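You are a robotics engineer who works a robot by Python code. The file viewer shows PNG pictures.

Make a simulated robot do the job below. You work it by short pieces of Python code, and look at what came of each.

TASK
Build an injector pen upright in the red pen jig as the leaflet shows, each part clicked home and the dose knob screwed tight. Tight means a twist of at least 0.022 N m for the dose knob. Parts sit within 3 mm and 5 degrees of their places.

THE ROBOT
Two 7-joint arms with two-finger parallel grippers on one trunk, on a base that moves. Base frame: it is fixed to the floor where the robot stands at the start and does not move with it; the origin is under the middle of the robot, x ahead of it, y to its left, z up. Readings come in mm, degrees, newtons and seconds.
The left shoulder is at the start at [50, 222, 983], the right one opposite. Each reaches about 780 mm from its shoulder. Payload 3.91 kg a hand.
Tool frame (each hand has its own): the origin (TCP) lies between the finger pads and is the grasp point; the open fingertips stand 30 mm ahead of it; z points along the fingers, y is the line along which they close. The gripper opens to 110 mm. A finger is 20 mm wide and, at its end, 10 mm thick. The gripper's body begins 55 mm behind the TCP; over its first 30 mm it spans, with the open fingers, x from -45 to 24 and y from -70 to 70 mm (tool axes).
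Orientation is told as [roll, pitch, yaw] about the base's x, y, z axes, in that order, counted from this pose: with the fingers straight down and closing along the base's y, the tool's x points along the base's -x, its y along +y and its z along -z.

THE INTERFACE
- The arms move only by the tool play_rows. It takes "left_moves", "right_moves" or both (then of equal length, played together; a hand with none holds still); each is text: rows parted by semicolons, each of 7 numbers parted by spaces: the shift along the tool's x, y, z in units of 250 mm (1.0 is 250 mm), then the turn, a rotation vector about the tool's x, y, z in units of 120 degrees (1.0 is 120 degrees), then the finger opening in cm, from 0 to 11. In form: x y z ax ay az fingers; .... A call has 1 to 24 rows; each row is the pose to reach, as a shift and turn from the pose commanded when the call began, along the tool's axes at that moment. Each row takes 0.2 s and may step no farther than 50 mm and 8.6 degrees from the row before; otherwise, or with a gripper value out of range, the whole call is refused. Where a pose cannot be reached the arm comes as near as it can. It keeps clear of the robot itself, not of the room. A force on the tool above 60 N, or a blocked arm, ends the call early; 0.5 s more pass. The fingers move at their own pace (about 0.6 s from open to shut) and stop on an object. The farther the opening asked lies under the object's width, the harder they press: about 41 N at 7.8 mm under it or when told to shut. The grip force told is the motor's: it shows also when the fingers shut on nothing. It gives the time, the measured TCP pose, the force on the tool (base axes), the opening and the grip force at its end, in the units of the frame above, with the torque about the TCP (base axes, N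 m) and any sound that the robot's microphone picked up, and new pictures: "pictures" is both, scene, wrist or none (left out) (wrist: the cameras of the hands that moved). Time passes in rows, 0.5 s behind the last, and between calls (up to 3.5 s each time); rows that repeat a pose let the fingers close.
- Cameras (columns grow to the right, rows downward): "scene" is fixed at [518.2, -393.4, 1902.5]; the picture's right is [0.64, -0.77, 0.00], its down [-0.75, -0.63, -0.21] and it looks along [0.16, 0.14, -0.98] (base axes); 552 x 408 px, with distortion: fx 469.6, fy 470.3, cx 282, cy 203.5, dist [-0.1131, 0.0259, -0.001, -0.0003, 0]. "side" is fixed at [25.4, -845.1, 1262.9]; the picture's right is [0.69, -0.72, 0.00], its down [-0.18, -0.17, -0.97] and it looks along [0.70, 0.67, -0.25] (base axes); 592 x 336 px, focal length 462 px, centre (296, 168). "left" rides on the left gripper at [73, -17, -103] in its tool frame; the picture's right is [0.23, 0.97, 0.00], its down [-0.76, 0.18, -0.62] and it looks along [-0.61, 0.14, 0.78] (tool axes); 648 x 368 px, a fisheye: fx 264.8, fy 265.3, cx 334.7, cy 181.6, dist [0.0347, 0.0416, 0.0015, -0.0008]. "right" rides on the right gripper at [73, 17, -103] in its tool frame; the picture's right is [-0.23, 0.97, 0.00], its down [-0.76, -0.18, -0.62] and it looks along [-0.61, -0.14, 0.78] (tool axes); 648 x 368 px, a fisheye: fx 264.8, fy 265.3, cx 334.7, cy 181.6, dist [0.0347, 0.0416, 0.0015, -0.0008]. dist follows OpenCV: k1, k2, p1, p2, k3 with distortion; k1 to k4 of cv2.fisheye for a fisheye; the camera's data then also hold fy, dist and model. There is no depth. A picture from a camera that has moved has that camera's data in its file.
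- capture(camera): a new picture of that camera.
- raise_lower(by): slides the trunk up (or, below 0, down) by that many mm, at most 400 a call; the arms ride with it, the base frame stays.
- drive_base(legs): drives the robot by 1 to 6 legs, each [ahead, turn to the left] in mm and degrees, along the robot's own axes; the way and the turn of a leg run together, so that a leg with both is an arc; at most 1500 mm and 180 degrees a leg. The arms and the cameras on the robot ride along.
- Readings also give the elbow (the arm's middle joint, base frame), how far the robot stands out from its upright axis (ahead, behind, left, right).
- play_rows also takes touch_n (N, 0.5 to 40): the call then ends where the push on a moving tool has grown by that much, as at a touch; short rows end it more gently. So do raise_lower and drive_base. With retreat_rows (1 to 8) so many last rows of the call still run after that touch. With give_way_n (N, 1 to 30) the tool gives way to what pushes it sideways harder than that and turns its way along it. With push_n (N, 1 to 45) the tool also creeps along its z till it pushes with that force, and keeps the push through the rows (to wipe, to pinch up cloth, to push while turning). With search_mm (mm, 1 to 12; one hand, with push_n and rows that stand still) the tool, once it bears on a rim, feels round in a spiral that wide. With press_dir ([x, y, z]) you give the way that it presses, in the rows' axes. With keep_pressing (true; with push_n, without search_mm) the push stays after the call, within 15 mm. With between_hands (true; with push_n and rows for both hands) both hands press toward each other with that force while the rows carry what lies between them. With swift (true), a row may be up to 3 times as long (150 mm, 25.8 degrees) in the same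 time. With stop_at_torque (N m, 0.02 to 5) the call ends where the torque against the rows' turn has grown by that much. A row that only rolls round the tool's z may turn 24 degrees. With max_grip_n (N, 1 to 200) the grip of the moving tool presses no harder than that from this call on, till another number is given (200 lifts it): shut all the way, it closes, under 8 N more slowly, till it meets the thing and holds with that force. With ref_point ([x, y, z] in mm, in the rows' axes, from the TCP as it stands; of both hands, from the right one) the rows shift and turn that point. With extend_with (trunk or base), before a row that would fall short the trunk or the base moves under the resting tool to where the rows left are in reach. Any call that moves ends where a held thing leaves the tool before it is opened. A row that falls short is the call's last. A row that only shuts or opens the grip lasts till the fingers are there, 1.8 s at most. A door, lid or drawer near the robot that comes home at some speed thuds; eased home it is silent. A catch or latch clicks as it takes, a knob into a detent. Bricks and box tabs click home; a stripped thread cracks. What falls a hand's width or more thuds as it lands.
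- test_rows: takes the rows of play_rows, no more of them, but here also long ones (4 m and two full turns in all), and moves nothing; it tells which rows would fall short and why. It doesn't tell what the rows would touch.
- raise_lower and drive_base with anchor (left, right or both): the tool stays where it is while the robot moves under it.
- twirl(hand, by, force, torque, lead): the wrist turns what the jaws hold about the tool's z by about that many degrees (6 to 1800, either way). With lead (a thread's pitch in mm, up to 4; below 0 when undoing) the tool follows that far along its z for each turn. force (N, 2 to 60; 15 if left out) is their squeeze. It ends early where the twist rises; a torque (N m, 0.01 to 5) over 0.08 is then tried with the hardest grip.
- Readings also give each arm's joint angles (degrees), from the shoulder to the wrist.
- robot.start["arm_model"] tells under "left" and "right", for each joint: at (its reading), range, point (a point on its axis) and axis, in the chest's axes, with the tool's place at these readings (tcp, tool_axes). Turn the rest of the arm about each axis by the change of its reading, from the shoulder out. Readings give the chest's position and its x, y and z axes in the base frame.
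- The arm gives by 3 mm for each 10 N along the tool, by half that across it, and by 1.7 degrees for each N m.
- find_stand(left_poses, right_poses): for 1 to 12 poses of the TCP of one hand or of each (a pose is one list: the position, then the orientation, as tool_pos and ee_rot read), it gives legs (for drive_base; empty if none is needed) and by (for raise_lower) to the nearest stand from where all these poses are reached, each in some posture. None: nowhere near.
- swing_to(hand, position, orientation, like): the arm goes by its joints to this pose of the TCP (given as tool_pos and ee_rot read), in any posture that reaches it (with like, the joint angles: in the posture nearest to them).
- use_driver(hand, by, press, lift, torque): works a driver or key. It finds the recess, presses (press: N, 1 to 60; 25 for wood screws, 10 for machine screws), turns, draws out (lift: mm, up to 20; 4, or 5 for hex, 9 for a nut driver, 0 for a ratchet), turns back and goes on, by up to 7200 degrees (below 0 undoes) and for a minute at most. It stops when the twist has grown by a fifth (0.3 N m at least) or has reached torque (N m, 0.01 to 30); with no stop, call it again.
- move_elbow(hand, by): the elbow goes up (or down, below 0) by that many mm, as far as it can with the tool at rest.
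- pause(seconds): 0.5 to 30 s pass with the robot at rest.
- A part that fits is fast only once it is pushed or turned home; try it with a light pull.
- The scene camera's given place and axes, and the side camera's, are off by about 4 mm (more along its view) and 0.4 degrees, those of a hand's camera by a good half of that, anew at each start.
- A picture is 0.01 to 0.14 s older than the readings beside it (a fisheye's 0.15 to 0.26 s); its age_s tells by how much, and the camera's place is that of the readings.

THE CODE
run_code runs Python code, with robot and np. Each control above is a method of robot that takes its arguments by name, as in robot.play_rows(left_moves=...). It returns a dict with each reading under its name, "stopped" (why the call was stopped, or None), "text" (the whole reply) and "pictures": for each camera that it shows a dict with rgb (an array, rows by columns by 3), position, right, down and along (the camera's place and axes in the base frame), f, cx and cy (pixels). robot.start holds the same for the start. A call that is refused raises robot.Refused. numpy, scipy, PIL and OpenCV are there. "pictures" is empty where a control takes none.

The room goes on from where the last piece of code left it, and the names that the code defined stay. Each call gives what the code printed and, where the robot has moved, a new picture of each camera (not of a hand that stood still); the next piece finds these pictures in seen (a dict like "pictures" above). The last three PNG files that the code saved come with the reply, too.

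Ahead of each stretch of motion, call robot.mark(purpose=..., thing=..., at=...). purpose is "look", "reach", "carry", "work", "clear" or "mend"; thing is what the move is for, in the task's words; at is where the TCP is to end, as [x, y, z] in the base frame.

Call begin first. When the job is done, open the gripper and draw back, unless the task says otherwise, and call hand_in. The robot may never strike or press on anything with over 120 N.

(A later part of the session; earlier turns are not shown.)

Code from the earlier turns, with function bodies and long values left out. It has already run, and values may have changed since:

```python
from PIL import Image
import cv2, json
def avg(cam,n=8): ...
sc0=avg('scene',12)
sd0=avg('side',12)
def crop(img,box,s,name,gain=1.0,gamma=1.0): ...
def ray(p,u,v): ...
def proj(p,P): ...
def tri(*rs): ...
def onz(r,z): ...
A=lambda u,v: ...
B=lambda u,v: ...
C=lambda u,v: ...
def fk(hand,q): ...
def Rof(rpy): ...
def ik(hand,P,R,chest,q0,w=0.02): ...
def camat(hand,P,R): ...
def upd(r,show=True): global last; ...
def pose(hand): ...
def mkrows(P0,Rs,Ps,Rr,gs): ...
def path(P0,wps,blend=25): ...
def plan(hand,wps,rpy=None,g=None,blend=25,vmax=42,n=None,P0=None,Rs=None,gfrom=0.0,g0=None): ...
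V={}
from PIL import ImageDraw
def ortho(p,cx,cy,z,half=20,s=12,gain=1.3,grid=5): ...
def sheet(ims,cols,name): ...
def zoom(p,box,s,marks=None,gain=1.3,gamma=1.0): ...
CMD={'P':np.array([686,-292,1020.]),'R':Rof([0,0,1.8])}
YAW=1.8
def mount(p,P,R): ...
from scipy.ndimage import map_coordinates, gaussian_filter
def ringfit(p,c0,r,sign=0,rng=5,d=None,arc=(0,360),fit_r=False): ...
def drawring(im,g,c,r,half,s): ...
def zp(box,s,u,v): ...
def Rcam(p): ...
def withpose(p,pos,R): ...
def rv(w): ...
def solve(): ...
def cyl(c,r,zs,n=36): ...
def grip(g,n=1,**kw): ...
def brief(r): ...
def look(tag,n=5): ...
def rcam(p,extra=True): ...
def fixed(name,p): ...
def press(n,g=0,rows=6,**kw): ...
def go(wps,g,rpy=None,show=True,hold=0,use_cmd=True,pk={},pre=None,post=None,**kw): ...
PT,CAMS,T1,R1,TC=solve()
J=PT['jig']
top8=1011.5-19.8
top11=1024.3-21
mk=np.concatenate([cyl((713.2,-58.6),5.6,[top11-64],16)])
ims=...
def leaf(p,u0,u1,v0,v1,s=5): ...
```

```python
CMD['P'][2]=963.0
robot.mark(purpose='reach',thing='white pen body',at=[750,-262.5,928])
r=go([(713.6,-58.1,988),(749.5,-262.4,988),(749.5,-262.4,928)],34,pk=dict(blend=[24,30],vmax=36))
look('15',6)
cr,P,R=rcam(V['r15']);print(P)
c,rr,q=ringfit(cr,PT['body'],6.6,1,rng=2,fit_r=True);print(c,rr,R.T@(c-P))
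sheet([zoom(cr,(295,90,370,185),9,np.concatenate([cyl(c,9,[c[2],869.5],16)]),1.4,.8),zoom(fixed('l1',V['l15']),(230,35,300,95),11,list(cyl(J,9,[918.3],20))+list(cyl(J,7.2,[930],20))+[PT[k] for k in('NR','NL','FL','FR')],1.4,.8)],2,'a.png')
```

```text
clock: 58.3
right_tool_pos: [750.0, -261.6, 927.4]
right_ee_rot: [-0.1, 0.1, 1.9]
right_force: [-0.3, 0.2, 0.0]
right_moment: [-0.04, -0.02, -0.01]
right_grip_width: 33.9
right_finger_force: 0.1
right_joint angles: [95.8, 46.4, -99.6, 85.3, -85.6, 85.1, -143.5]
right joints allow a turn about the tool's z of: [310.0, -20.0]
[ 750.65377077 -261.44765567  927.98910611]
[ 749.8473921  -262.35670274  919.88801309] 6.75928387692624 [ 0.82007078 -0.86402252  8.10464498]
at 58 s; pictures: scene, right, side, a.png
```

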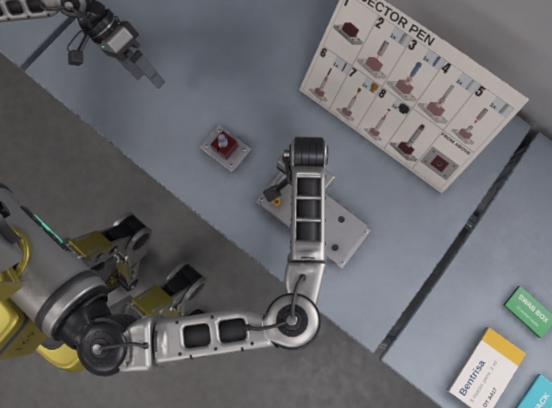

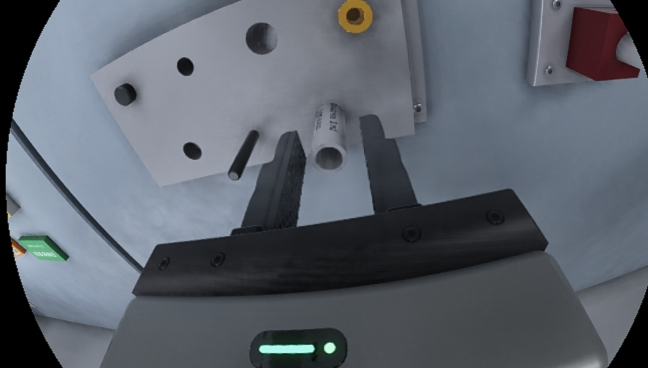

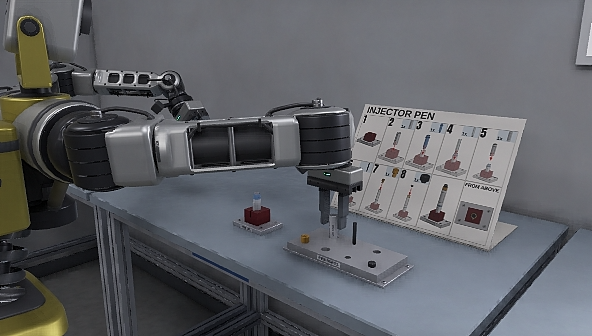

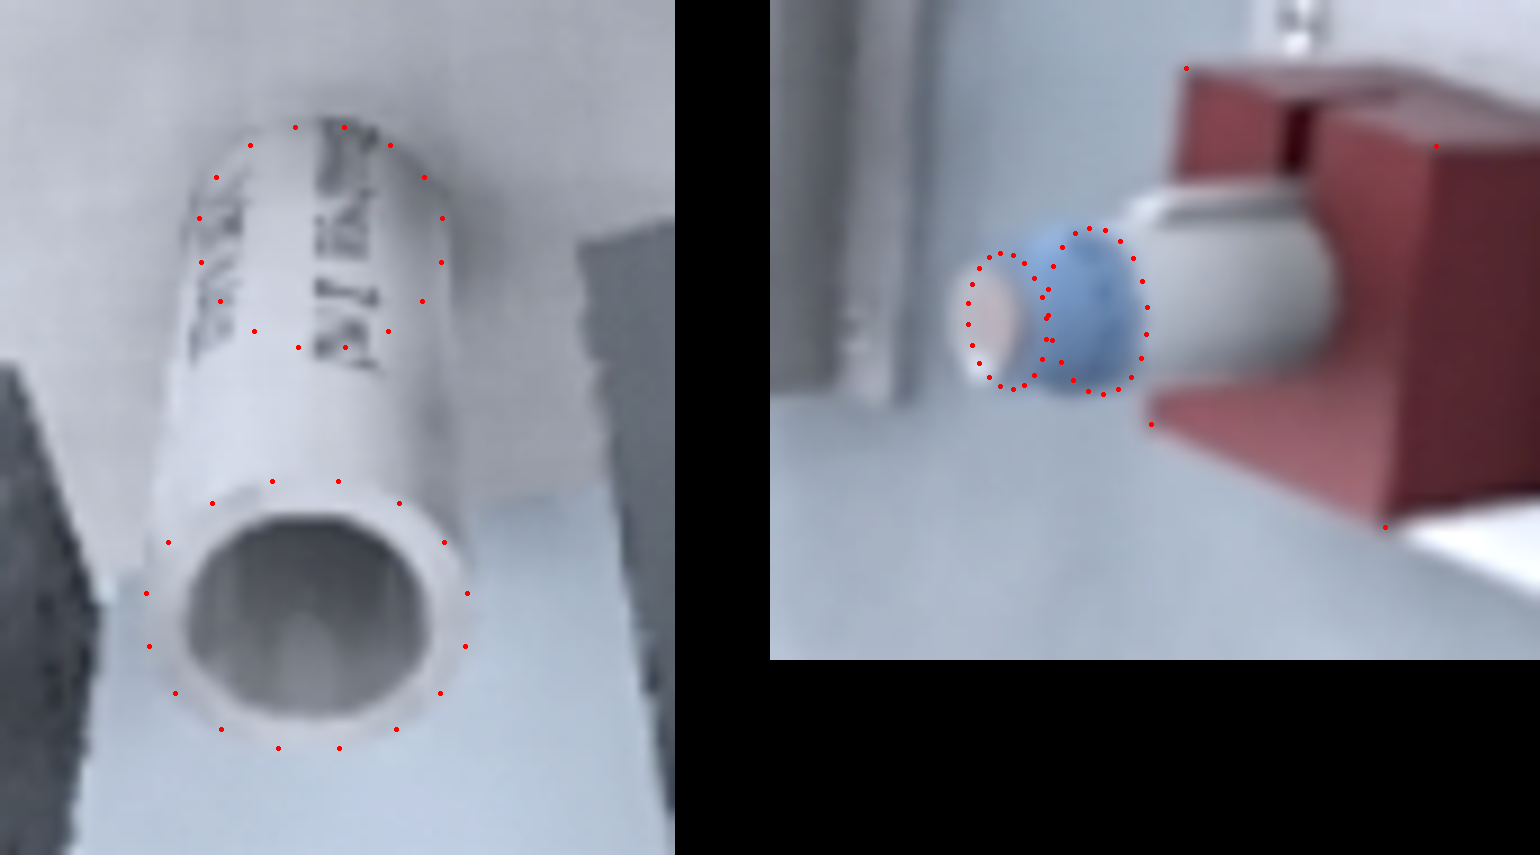

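```python
r=go([(749.2,-263.0,928)],26,pk=dict(n=1),post=0,max_grip_n=40)
if 15<r['right_grip_width']<20:
    robot.mark(purpose='carry',thing='white pen body onto the holder',at=[713.6,-58.3,997])
    r=go([(749.2,-263.0,1030),(713.2,-58.7,1030),(713.2,-58.7,1016)],0,pk=dict(blend=[45,30],vmax=38))
    look('16',8)
    cr,P,R=rcam(V['r16']);print(P)
    mk=[PT[k] for k in('NR','NL','FL','FR')]+list(cyl(J,9,[918.3],20))
    sheet([zoom(cr,(295,45,370,180),7,mk,1.5,.8),zoom(fixed('l1',V['l16']),(195,40,290,95),10,mk,1.3,.9)],2,'a.png')
```

```text
clock: 59.3
right_tool_pos: [748.8, -262.9, 926.9]
right_ee_rot: [-0.1, 0.1, 1.9]
right_force: [-0.2, 0.3, -0.3]
right_moment: [0.01, 0.0, 0.0]
right_grip_width: 17.2
right_finger_force: 40.9
right_joint angles: [95.8, 46.7, -99.6, 85.6, -85.7, 85.1, -143.5]
right joints allow a turn about the tool's z of: [320.0, -20.0]
clock: 61.9
right_tool_pos: [712.8, -57.9, 1014.8]
right_ee_rot: [-0.1, 0.1, 1.9]
right_force: [0.0, -0.3, 0.0]
right_moment: [0.0, -0.01, 0.0]
right_grip_width: 17.2
right_finger_force: 40.6
right_joint angles: [104.7, 20.8, -94.7, 85.4, -76.3, 91.8, -117.6]
right joints allow a turn about the tool's z of: [310.0, -50.0]
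[ 712.61574145  -58.32112033 1015.40829463]
at 62 s; pictures: scene, right, side, a.png
```

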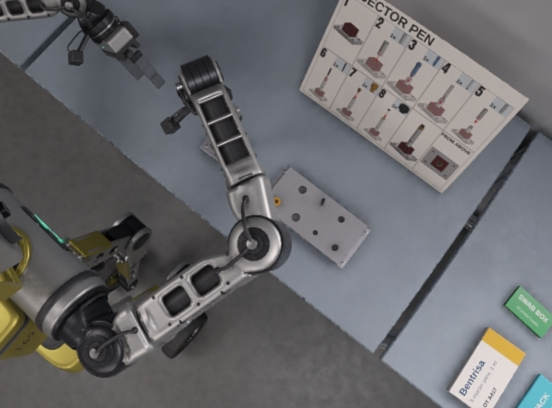

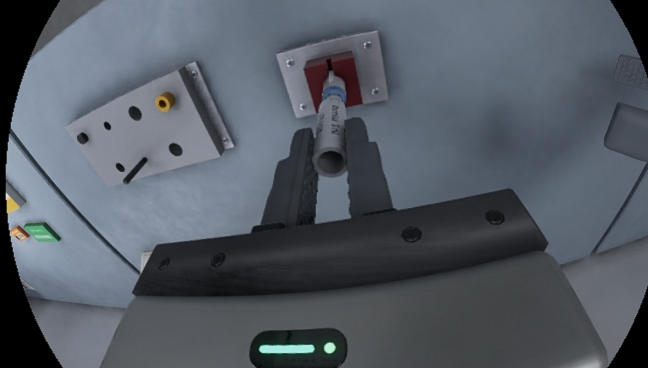

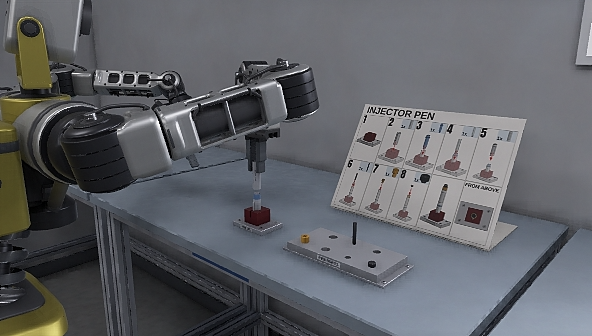

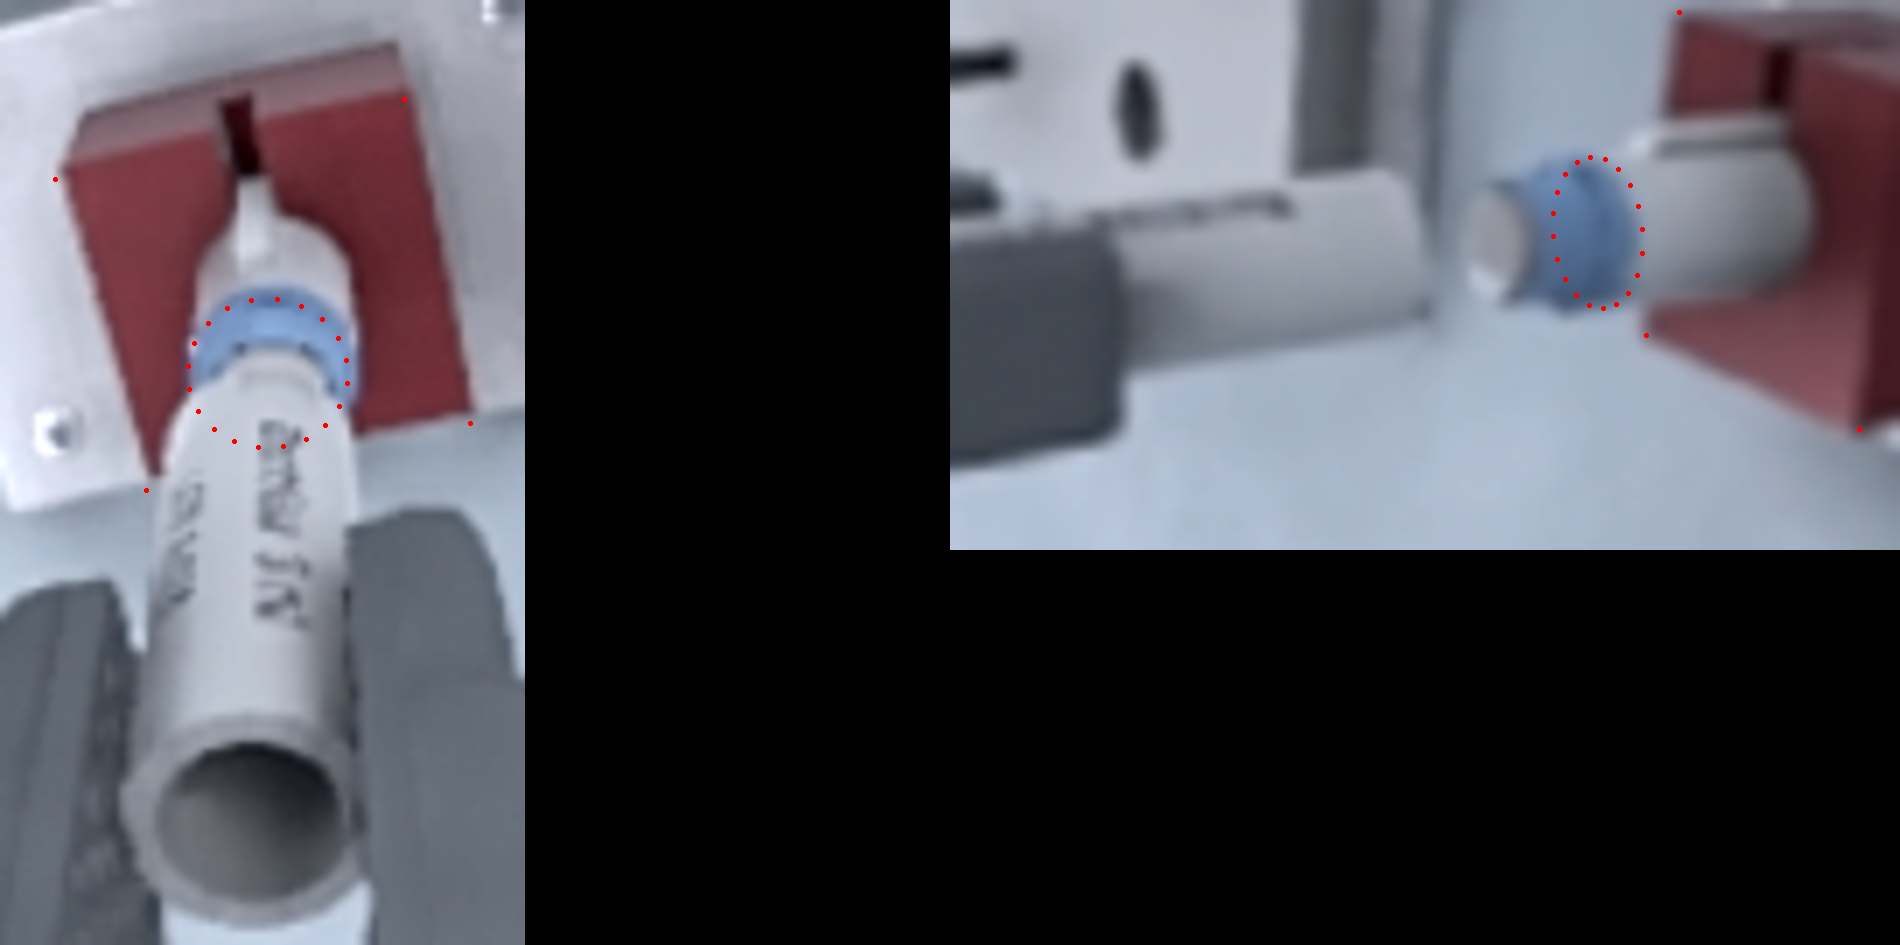

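```python
def strip(p,c,z0,z1,half=14,s=10):
    v=np.array([c[0],c[1],0])-p['position'];v[2]=0;v/=np.linalg.norm(v);n=np.array([-v[1],v[0],0])
    a=np.arange(-half,half+1e-6,1/s);zs=np.arange(z1,z0,-1/s);Aa,Z=np.meshgrid(a,zs)
    uv=proj(p,np.array([c[0],c[1],0])+Aa.reshape(-1,1)*n+Z.reshape(-1,1)*np.array([0,0,1.])).astype(np.float32)
    im=cv2.remap(p['rgb'].astype(np.float32),uv[:,0].reshape(Z.shape),uv[:,1].reshape(Z.shape),cv2.INTER_CUBIC)
    return im,a,n,v
def lateral(p,c,z0,z1,r,rng=3):
    im,a,n,v=strip(p,c,z0,z1)
    g=np.sqrt(np.linalg.norm(np.gradient(gaussian_filter(im,(2,1.5,0)),axis=1),axis=2)).mean(0)
    e=[]
    for sg in(-1,1):
        m=np.abs(a-sg*r)<rng; e.append(a[m][np.argmax(g[m])])
    return (e[0]+e[1])/2,(e[1]-e[0]),n
def showstrip(p,c,z0,z1,s=8,gain=1.4,rs=(9,)):
    im,a,n,v=strip(p,c,z0,z1,half=16,s=s);o=Image.fromarray(np.clip(im*gain,0,255).astype(np.uint8));d=ImageDraw.Draw(o)
    for r_ in rs:
        for sg in(-1,1):
            for y in range(0,o.height,16): d.line([((16+sg*r_)*s,y),((16+sg*r_)*s,y+3)],fill='red')
    for z in range(int(z0//10+1)*10,int(z1),10): d.text((0,(z1-z)*s-5),'-%d'%z,fill='lime')
    return o
cl=fixed('l1',V['l16']);cs=fixed('side',V['s16'])
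for nm,p in(('right',cr),('left',cl),('side',cs)):
    for lab,z0,z1,r_ in(('cap',897,915,9),('collar',918,922,9),('body',946,962,9)):
        o,w,n=lateral(p,J,z0,z1,r_);print(nm,lab,round(o,2),round(w,1),n.round(2))
sheet([showstrip(p,J,885,1015) for p in(cr,cl,cs)],3,'a.png')
```

```text
right cap 0.65 19.7 [0.21 0.98 0.  ]
right collar 0.7 18.8 [0.21 0.98 0.  ]
right body -0.6 19.2 [0.21 0.98 0.  ]
left cap 0.75 17.5 [0.95 0.33 0.  ]
left collar 0.15 16.9 [0.95 0.33 0.  ]
left body -0.5 18.2 [0.95 0.33 0.  ]
side cap 0.7 19.2 [-0.75  0.66  0.  ]
side collar 0.3 13.8 [-0.75  0.66  0.  ]
side body -0.05 19.7 [-0.75  0.66  0.  ]
at 62 s; pictures: a.png
```

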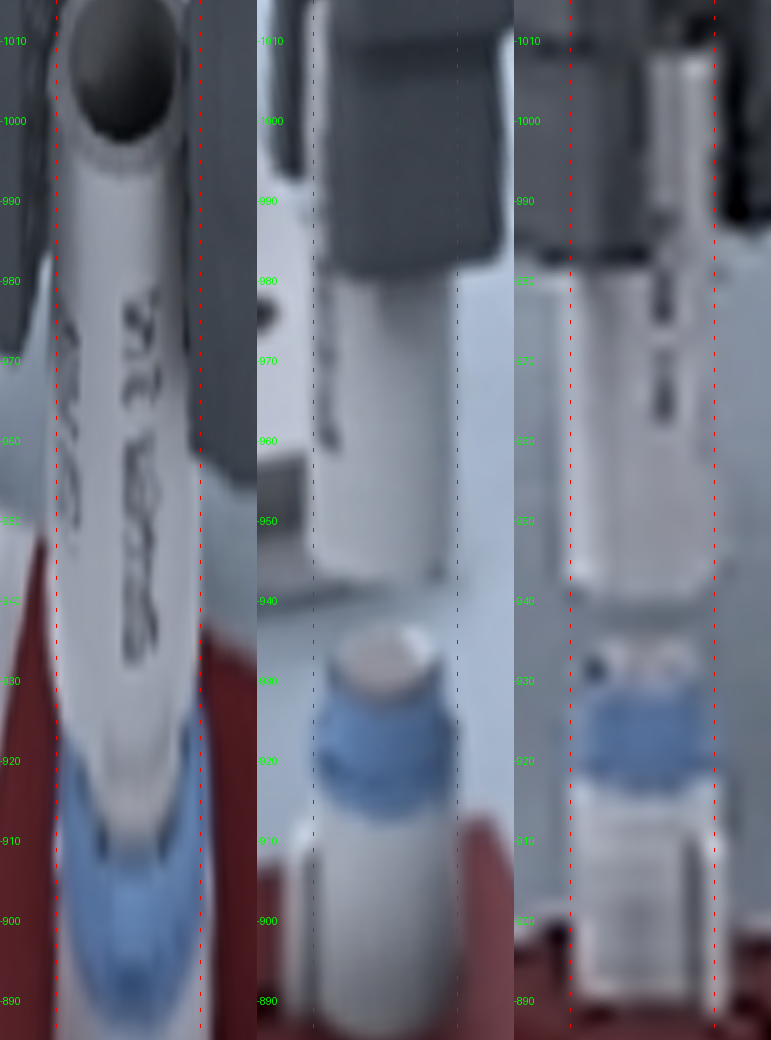

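```python
r=go([(713.9,-57.5,1011),(713.8,-57.6,988.5)],0,pk=dict(n=12,blend=2),touch_n=8)
look('17',4)
cr,P,R=rcam(V['r17'])
sheet([showstrip(p,J,885,1000) for p in(cr,fixed('l1',V['l17']),fixed('side',V['s17']))],3,'a.png')
```

```text
clock: 64.2
right_tool_pos: [714.4, -57.5, 1001.8]
right_ee_rot: [-0.2, 0.1, 2.0]
right_force: [0.3, -0.9, 0.6]
right_moment: [-0.01, -0.01, 0.0]
right_grip_width: 17.2
right_finger_force: 41.1
right_joint angles: [103.4, 20.6, -95.3, 85.5, -77.5, 90.7, -117.6]
right joints allow a turn about the tool's z of: [310.0, -50.0]
stopped in row 9 (right hand): the force on the tool changed by as much as was asked; the commanded pose now lies on the row's line, as far along as the tool got
at 64 s; pictures: scene, right, side, a.png
```

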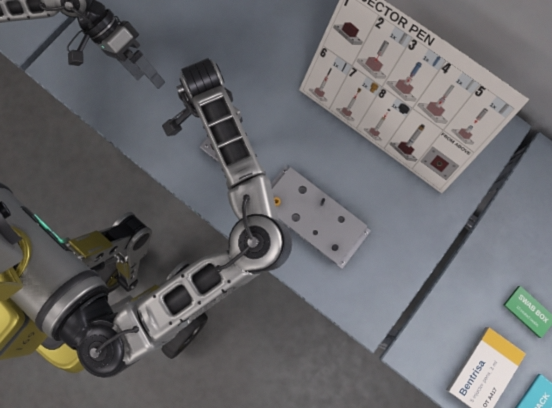

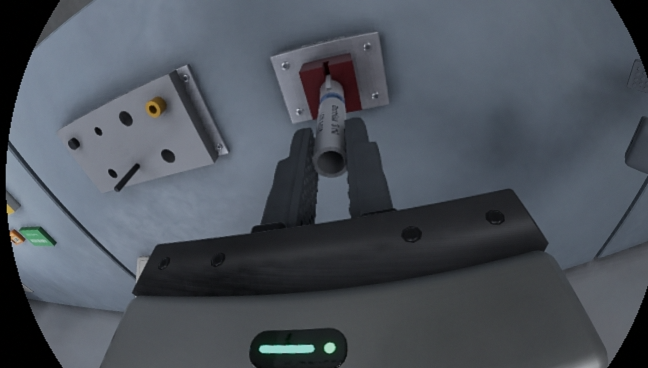

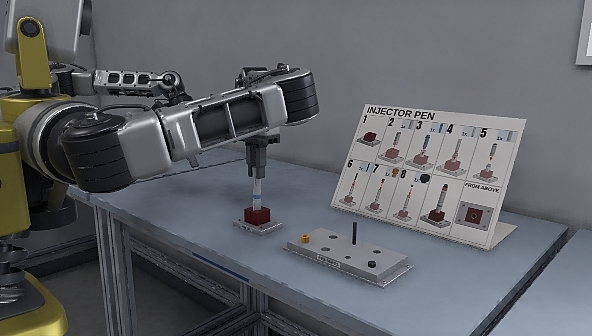

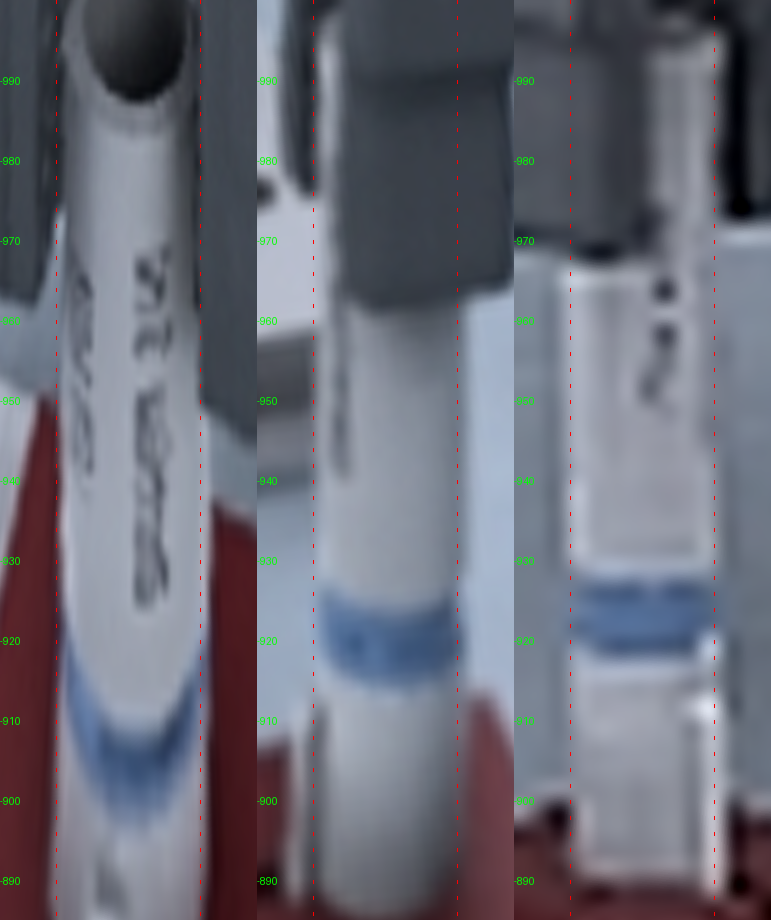

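```python
look('17',8)
cr,P,R=rcam(V['r17']);cl=fixed('l1',V['l17']);cs=fixed('side',V['s17'])
for nm,p in(('right',cr),('left',cl),('side',cs)):
    for lab,z0,z1,r_ in(('cap',897,915,9),('collar',918,922,9),('body low',932,946,9),('body',946,960,9)):
        o,w,n=lateral(p,J,z0,z1,r_,2);print(nm,lab,round(o,2),round(w,1),n.round(2))
sheet([zoom(cr,(310,60,355,125),14,None,1.5,.8),zoom(cl,(220,45,285,85),15,None,1.4,.9)],2,'a.png')
zoom(cs,(243,180,273,215),24,None,1.4).save('b.png')
```

```text
right cap 0.5 18.8 [0.23 0.97 0.  ]
right collar 0.7 18.4 [0.23 0.97 0.  ]
right body low 0.85 18.7 [0.23 0.97 0.  ]
right body 0.2 17.2 [0.23 0.97 0.  ]
left cap 0.15 20.1 [0.95 0.33 0.  ]
left collar 1.35 16.9 [0.95 0.33 0.  ]
left body low 0.85 18.9 [0.95 0.33 0.  ]
left body 0.75 18.9 [0.95 0.33 0.  ]
side cap 0.7 19.0 [-0.75  0.66  0.  ]
side collar -1.05 16.5 [-0.75  0.66  0.  ]
side body low -0.2 18.8 [-0.75  0.66  0.  ]
side body -1.35 16.9 [-0.75  0.66  0.  ]
at 64 s; pictures: a.png, b.png
```

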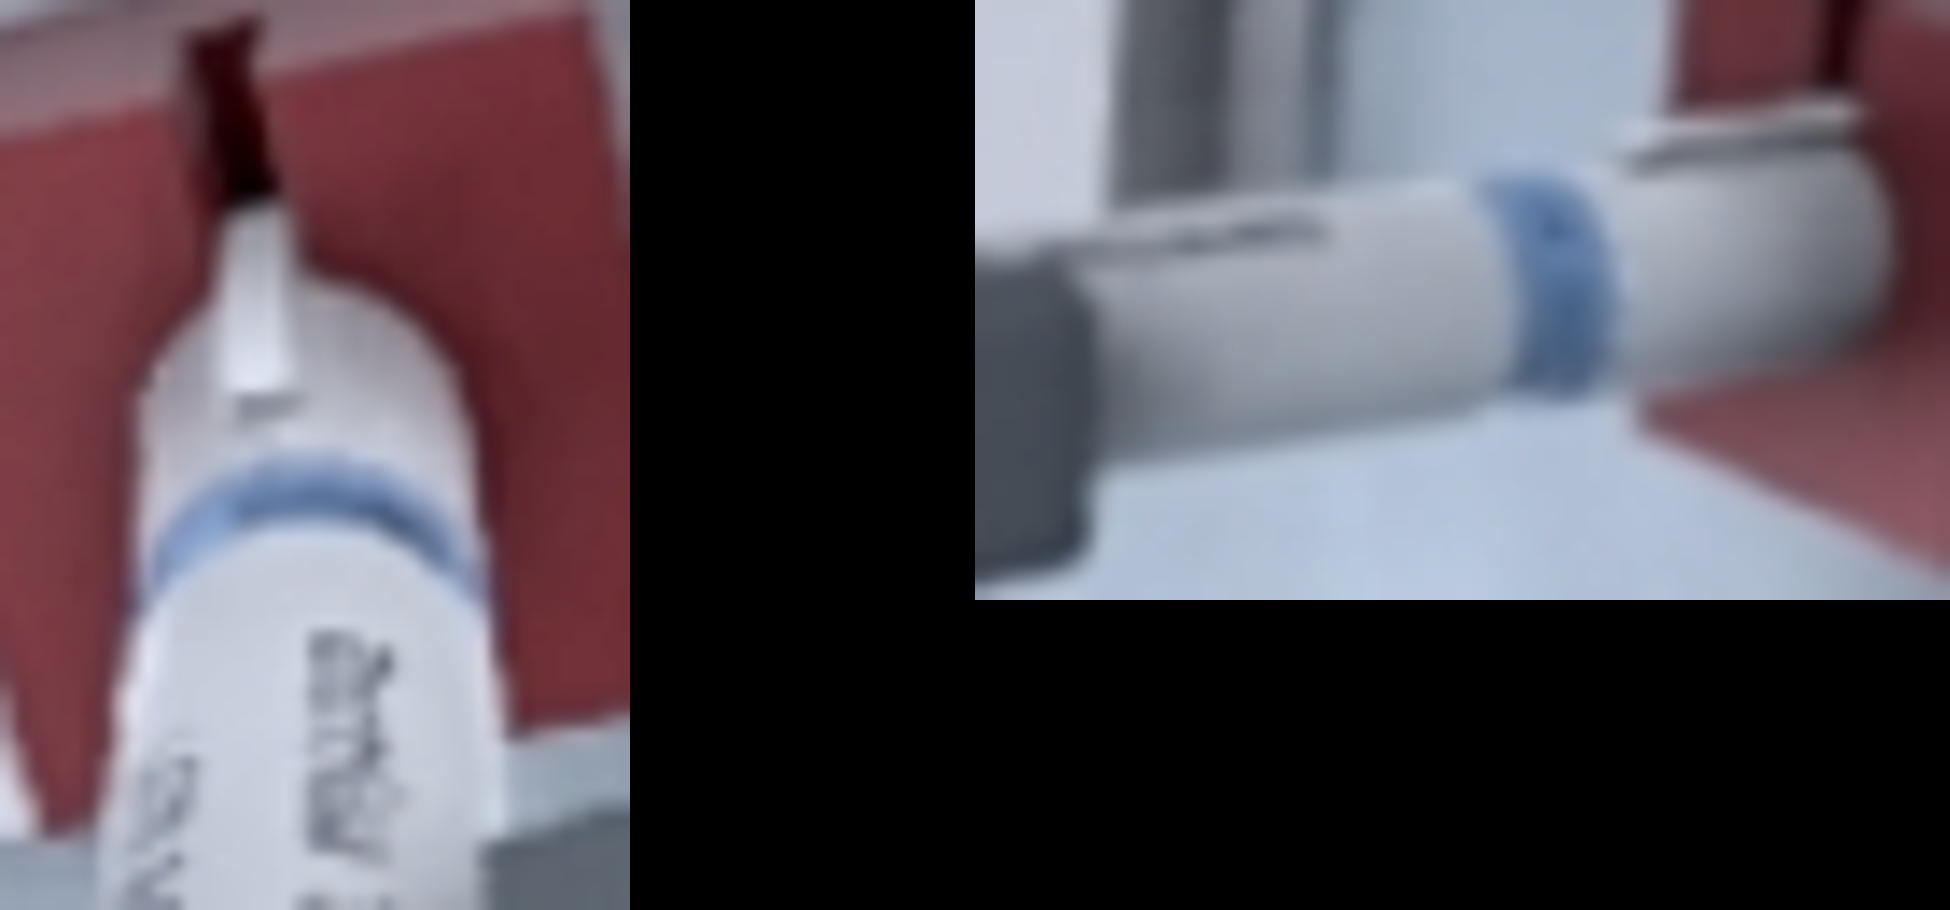

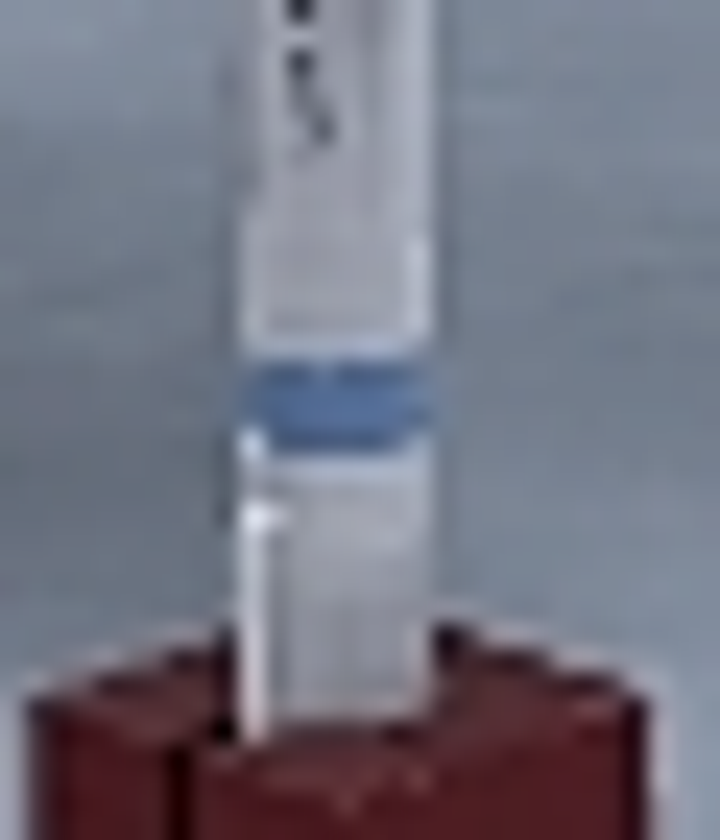

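```python
robot.mark(purpose='work',thing='press the white pen body home on the holder',at=[713.8,-57.6,994])
r=press(20,rows=3,search_mm=2)
look('18',4)
cr,P,R=rcam(V['r18'])
sheet([showstrip(p,J,885,1000) for p in(cr,fixed('l1',V['l18']),fixed('side',V['s18']))],3,'a.png')
```

```text
clock: 81.1
right_tool_pos: [715.1, -59.3, 998.0]
right_ee_rot: [0.4, 0.1, 0.8]
right_force: [-1.8, 0.8, 8.7]
right_mean force: [-0.62, -0.78, 7.7]
right_moment: [0.03, 0.05, 0.02]
right_grip_width: 17.2
right_finger_force: 40.9
right_joint angles: [101.7, 21.1, -93.8, 85.6, -78.9, 91.0, -116.5]
right joints allow a turn about the tool's z of: [310.0, -50.0]
the right tool went since the first touch: [0.8, -1.0, -2.3]
at 81 s; pictures: scene, right, side, a.png
```

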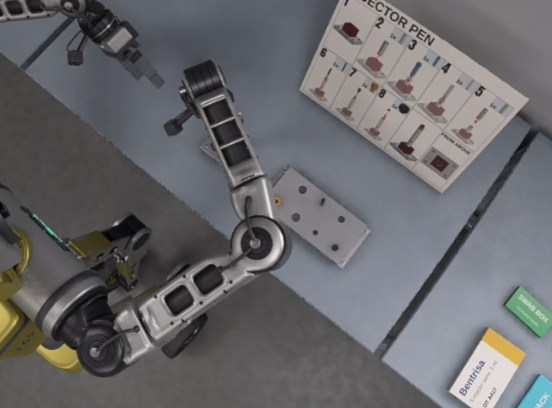

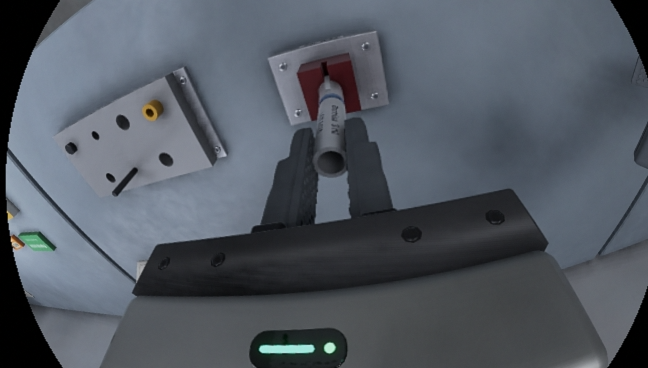

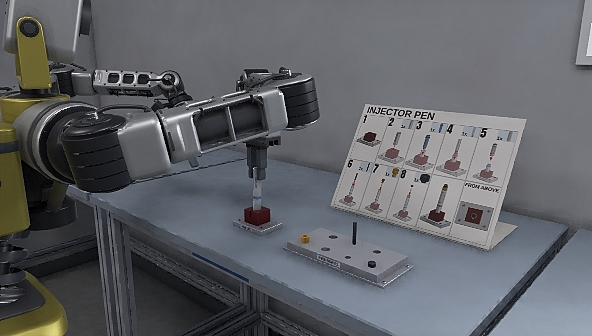

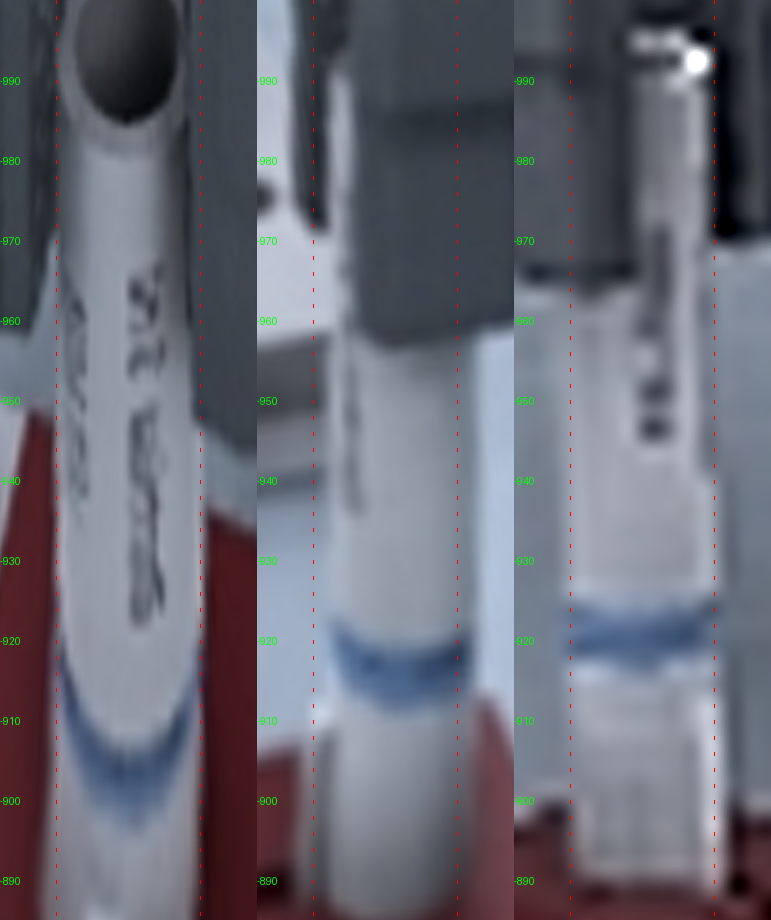

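```python
r=press(22,rows=7)
look('19',4)
cr,P,R=rcam(V['r19'])
sheet([showstrip(p,J,885,1000) for p in(cr,fixed('l1',V['l19']),fixed('side',V['s19']))],3,'a.png')
```

```text
clock: 82.7
right_tool_pos: [713.4, -58.6, 994.7]
right_ee_rot: [0.1, -0.2, 1.7]
right_force: [-1.1, 0.0, 21.4]
right_mean force: [-2.21, -0.69, 17.35]
right_moment: [-0.06, 0.2, 0.01]
right_grip_width: 17.2
right_finger_force: 40.8
right_joint angles: [101.3, 21.0, -94.0, 85.7, -79.5, 90.7, -117.2]
right joints allow a turn about the tool's z of: [310.0, -50.0]
heard: snap
at 83 s; pictures: scene, right, side, a.png
```

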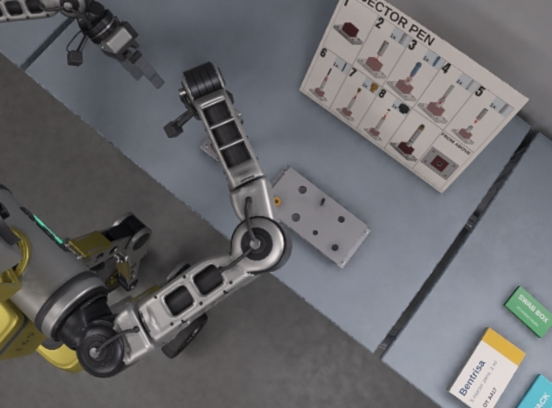

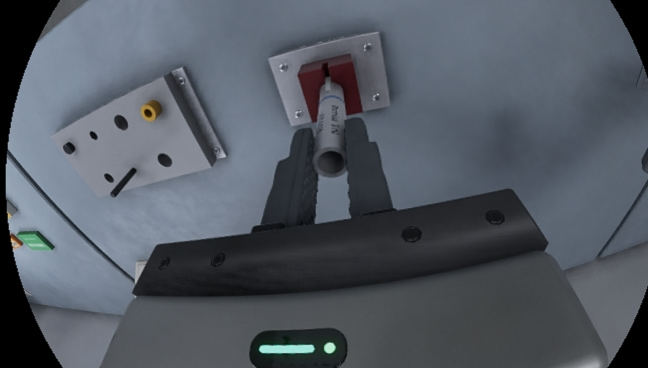

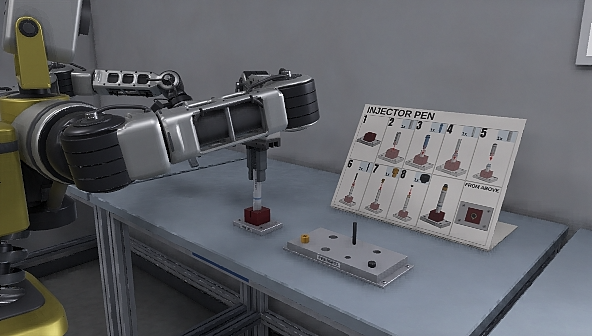

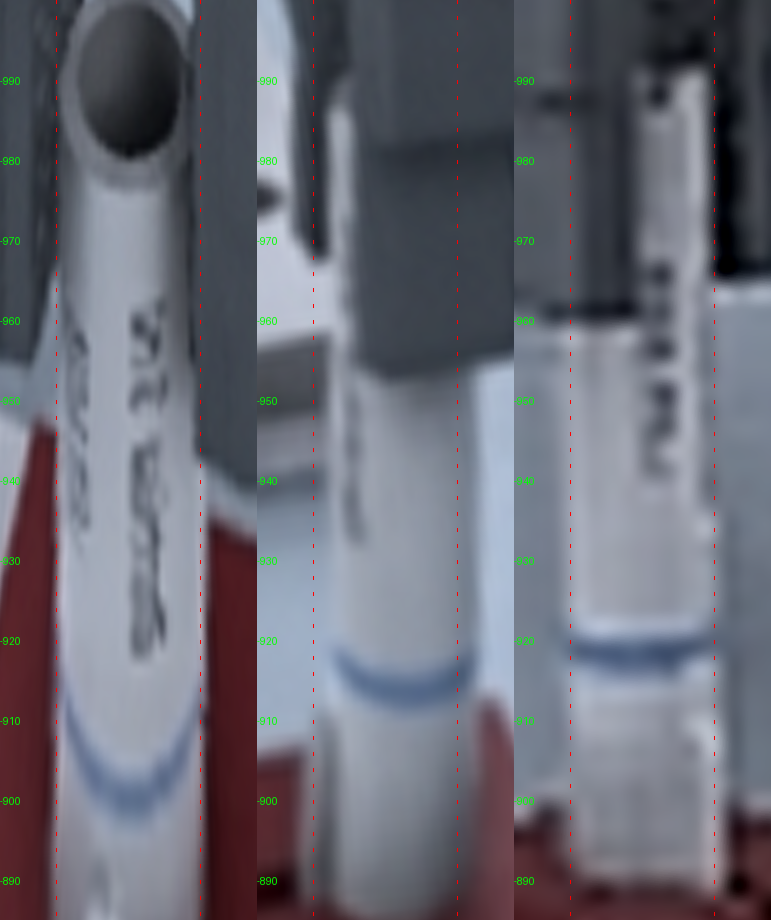

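```python
robot.mark(purpose='clear',thing='white pen body',at=[713.6,-58.5,995])
r=grip(30)
CMD['P']=np.array([713.6,-58.5,994.7]);CMD['R']=Rof((0,0,YAW))
robot.mark(purpose='reach',thing='black plunger rod',at=[751.7,-317.5,940])
r=go([(713.6,-58.5,1052),(751.2,-317.5,1040),(751.2,-317.5,962)],24,pk=dict(blend=[20,60],vmax=38,gfrom=.25,g0=30))
look('20',6)
cr,P,R=rcam(V['r20']);print(P)
sheet([zoom(cr,(300,80,370,160),10,cyl(PT['rod'],3.3,[917.8,869.5],12),1.6,.7),zoom(fixed('l1',V['l20']),(160,35,300,105),7,list(cyl(J,9,[987.4],20))+[PT[k] for k in('NR','NL','FL','FR')],1.4,.8)],2,'a.png')
```

```text
clock: 84.5
right_tool_pos: [713.7, -58.7, 994.5]
right_ee_rot: [0.2, 0.2, 1.7]
right_force: [-0.3, 0.2, -0.2]
right_mean force: [-0.06, -0.09, 0.33]
right_moment: [0.0, -0.03, 0.03]
right_grip_width: 30.5
right_finger_force: 0.0
right_joint angles: [101.3, 21.0, -93.9, 85.7, -79.3, 91.0, -117.1]
right joints allow a turn about the tool's z of: [310.0, -50.0]
clock: 87.7
right_tool_pos: [751.2, -316.7, 949.8]
right_ee_rot: [0.2, 0.1, 1.7]
right_force: [0.5, -0.1, -0.1]
right_moment: [-0.01, 0.02, -0.01]
right_grip_width: 24.4
right_finger_force: 0.2
right_joint angles: [96.0, 51.8, -95.3, 81.8, -86.1, 90.1, -151.9]
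right joints allow a turn about the tool's z of: [320.0, -20.0]
[ 751.94543241 -316.38046316  949.83809598]
at 88 s; pictures: scene, right, side, a.png
```

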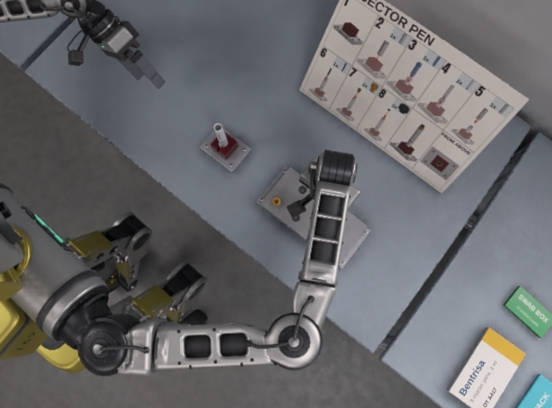

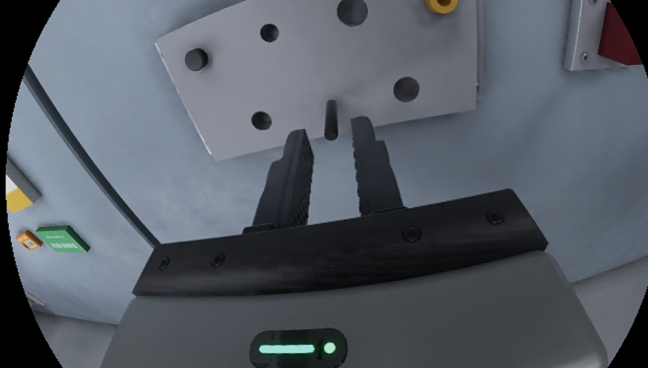

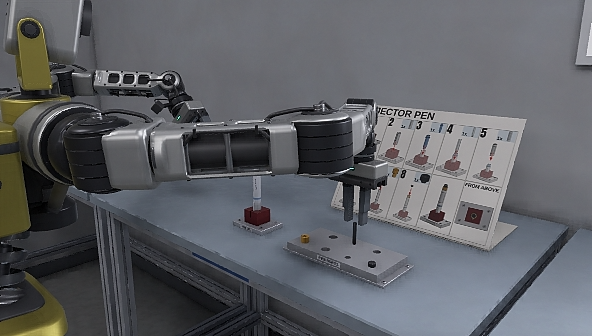

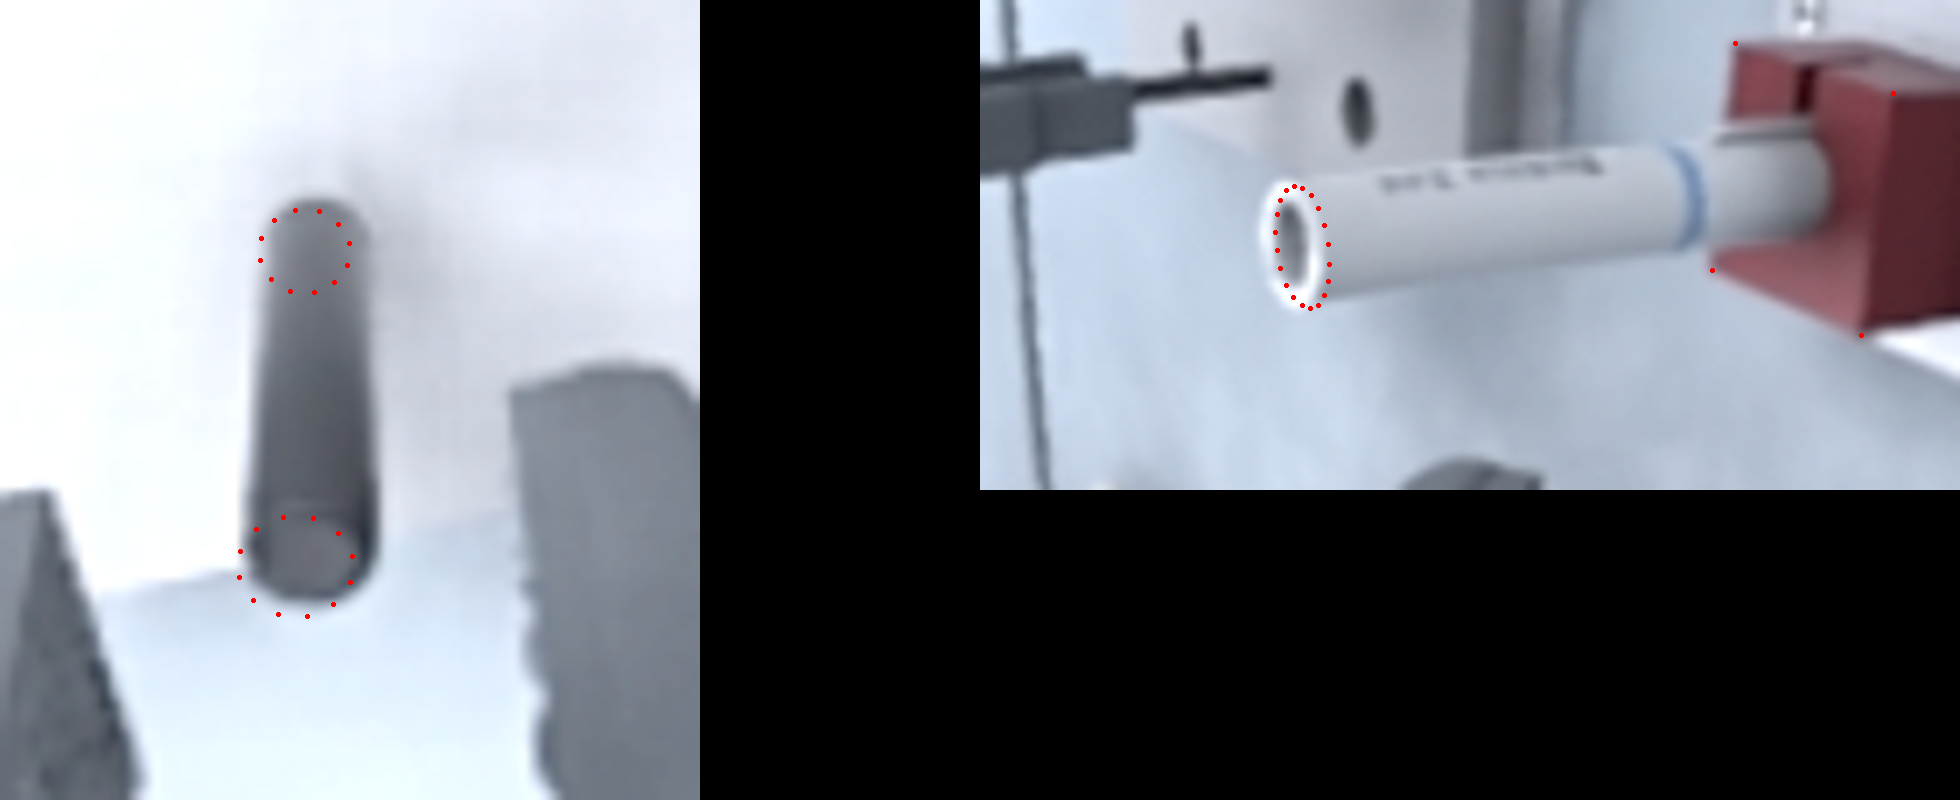

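```python
CMD['P']=np.array([751.2,-317.0,949.8])
r=go([(750.5,-317.1,940)],16,pk=dict(n=2),post=0,max_grip_n=25)
if 4<r['right_grip_width']<9:
    robot.mark(purpose='carry',thing='black plunger rod into the pen body',at=[713.8,-58,1020])
    r=go([(750.5,-317.1,1096),(713.6,-58,1096),(713.6,-58,1082)],0,pk=dict(blend=[90,30],vmax=40))
    look('21',8)
    cr,P,R=rcam(V['r21']);print(P)
    cl=fixed('l1',V['l21']);cs=fixed('side',V['s21'])
    sheet([showstrip(p,J,950,1070,rs=(9,3.6)) for p in(cr,cl,cs)],3,'a.png')
    zoom(cr,(305,50,360,160),9,None,1.6,.7).save('b.png')
    for nm,p in(('right',cr),('left',cl),('side',cs)):
        for lab,z0,z1,r_ in(('body',965,982,9),('rod',1004,1020,3.6)):
            o,w,n=lateral(p,J,z0,z1,r_,2.5);print(nm,lab,round(o,2),round(w,1),n.round(2))
```

```text
clock: 89.1
right_tool_pos: [752.3, -317.8, 940.8]
right_ee_rot: [0.2, 0.1, 1.7]
right_force: [-0.3, -0.2, 0.3]
right_moment: [-0.02, 0.0, 0.0]
right_grip_width: 6.4
right_finger_force: 34.0
right_joint angles: [95.2, 51.9, -96.5, 81.8, -86.3, 88.2, -151.9]
right joints allow a turn about the tool's z of: [320.0, -20.0]
clock: 92.3
right_tool_pos: [714.0, -57.2, 1082.2]
right_ee_rot: [0.1, 0.2, 1.7]
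right_force: [0.2, 1.3, 0.5]
right_moment: [-0.01, 0.03, -0.02]
right_grip_width: 6.4
right_finger_force: 34.0
right_joint angles: [109.3, 18.8, -89.4, 79.2, -73.0, 100.0, -119.7]
right joints allow a turn about the tool's z of: [320.0, -50.0]
[ 715.50621546  -58.02226575 1082.10169879]
right body 0.1 19.0 [0.23 0.97 0.  ]
right rod 0.7 7.0 [0.23 0.97 0.  ]
left body -0.15 17.7 [0.95 0.33 0.  ]
left rod 0.15 5.7 [0.95 0.33 0.  ]
side body -1.5 17.6 [-0.75  0.66  0.  ]
side rod -0.1 6.0 [-0.75  0.66  0.  ]
at 92 s; pictures: scene, right, side, a.png, b.png
```

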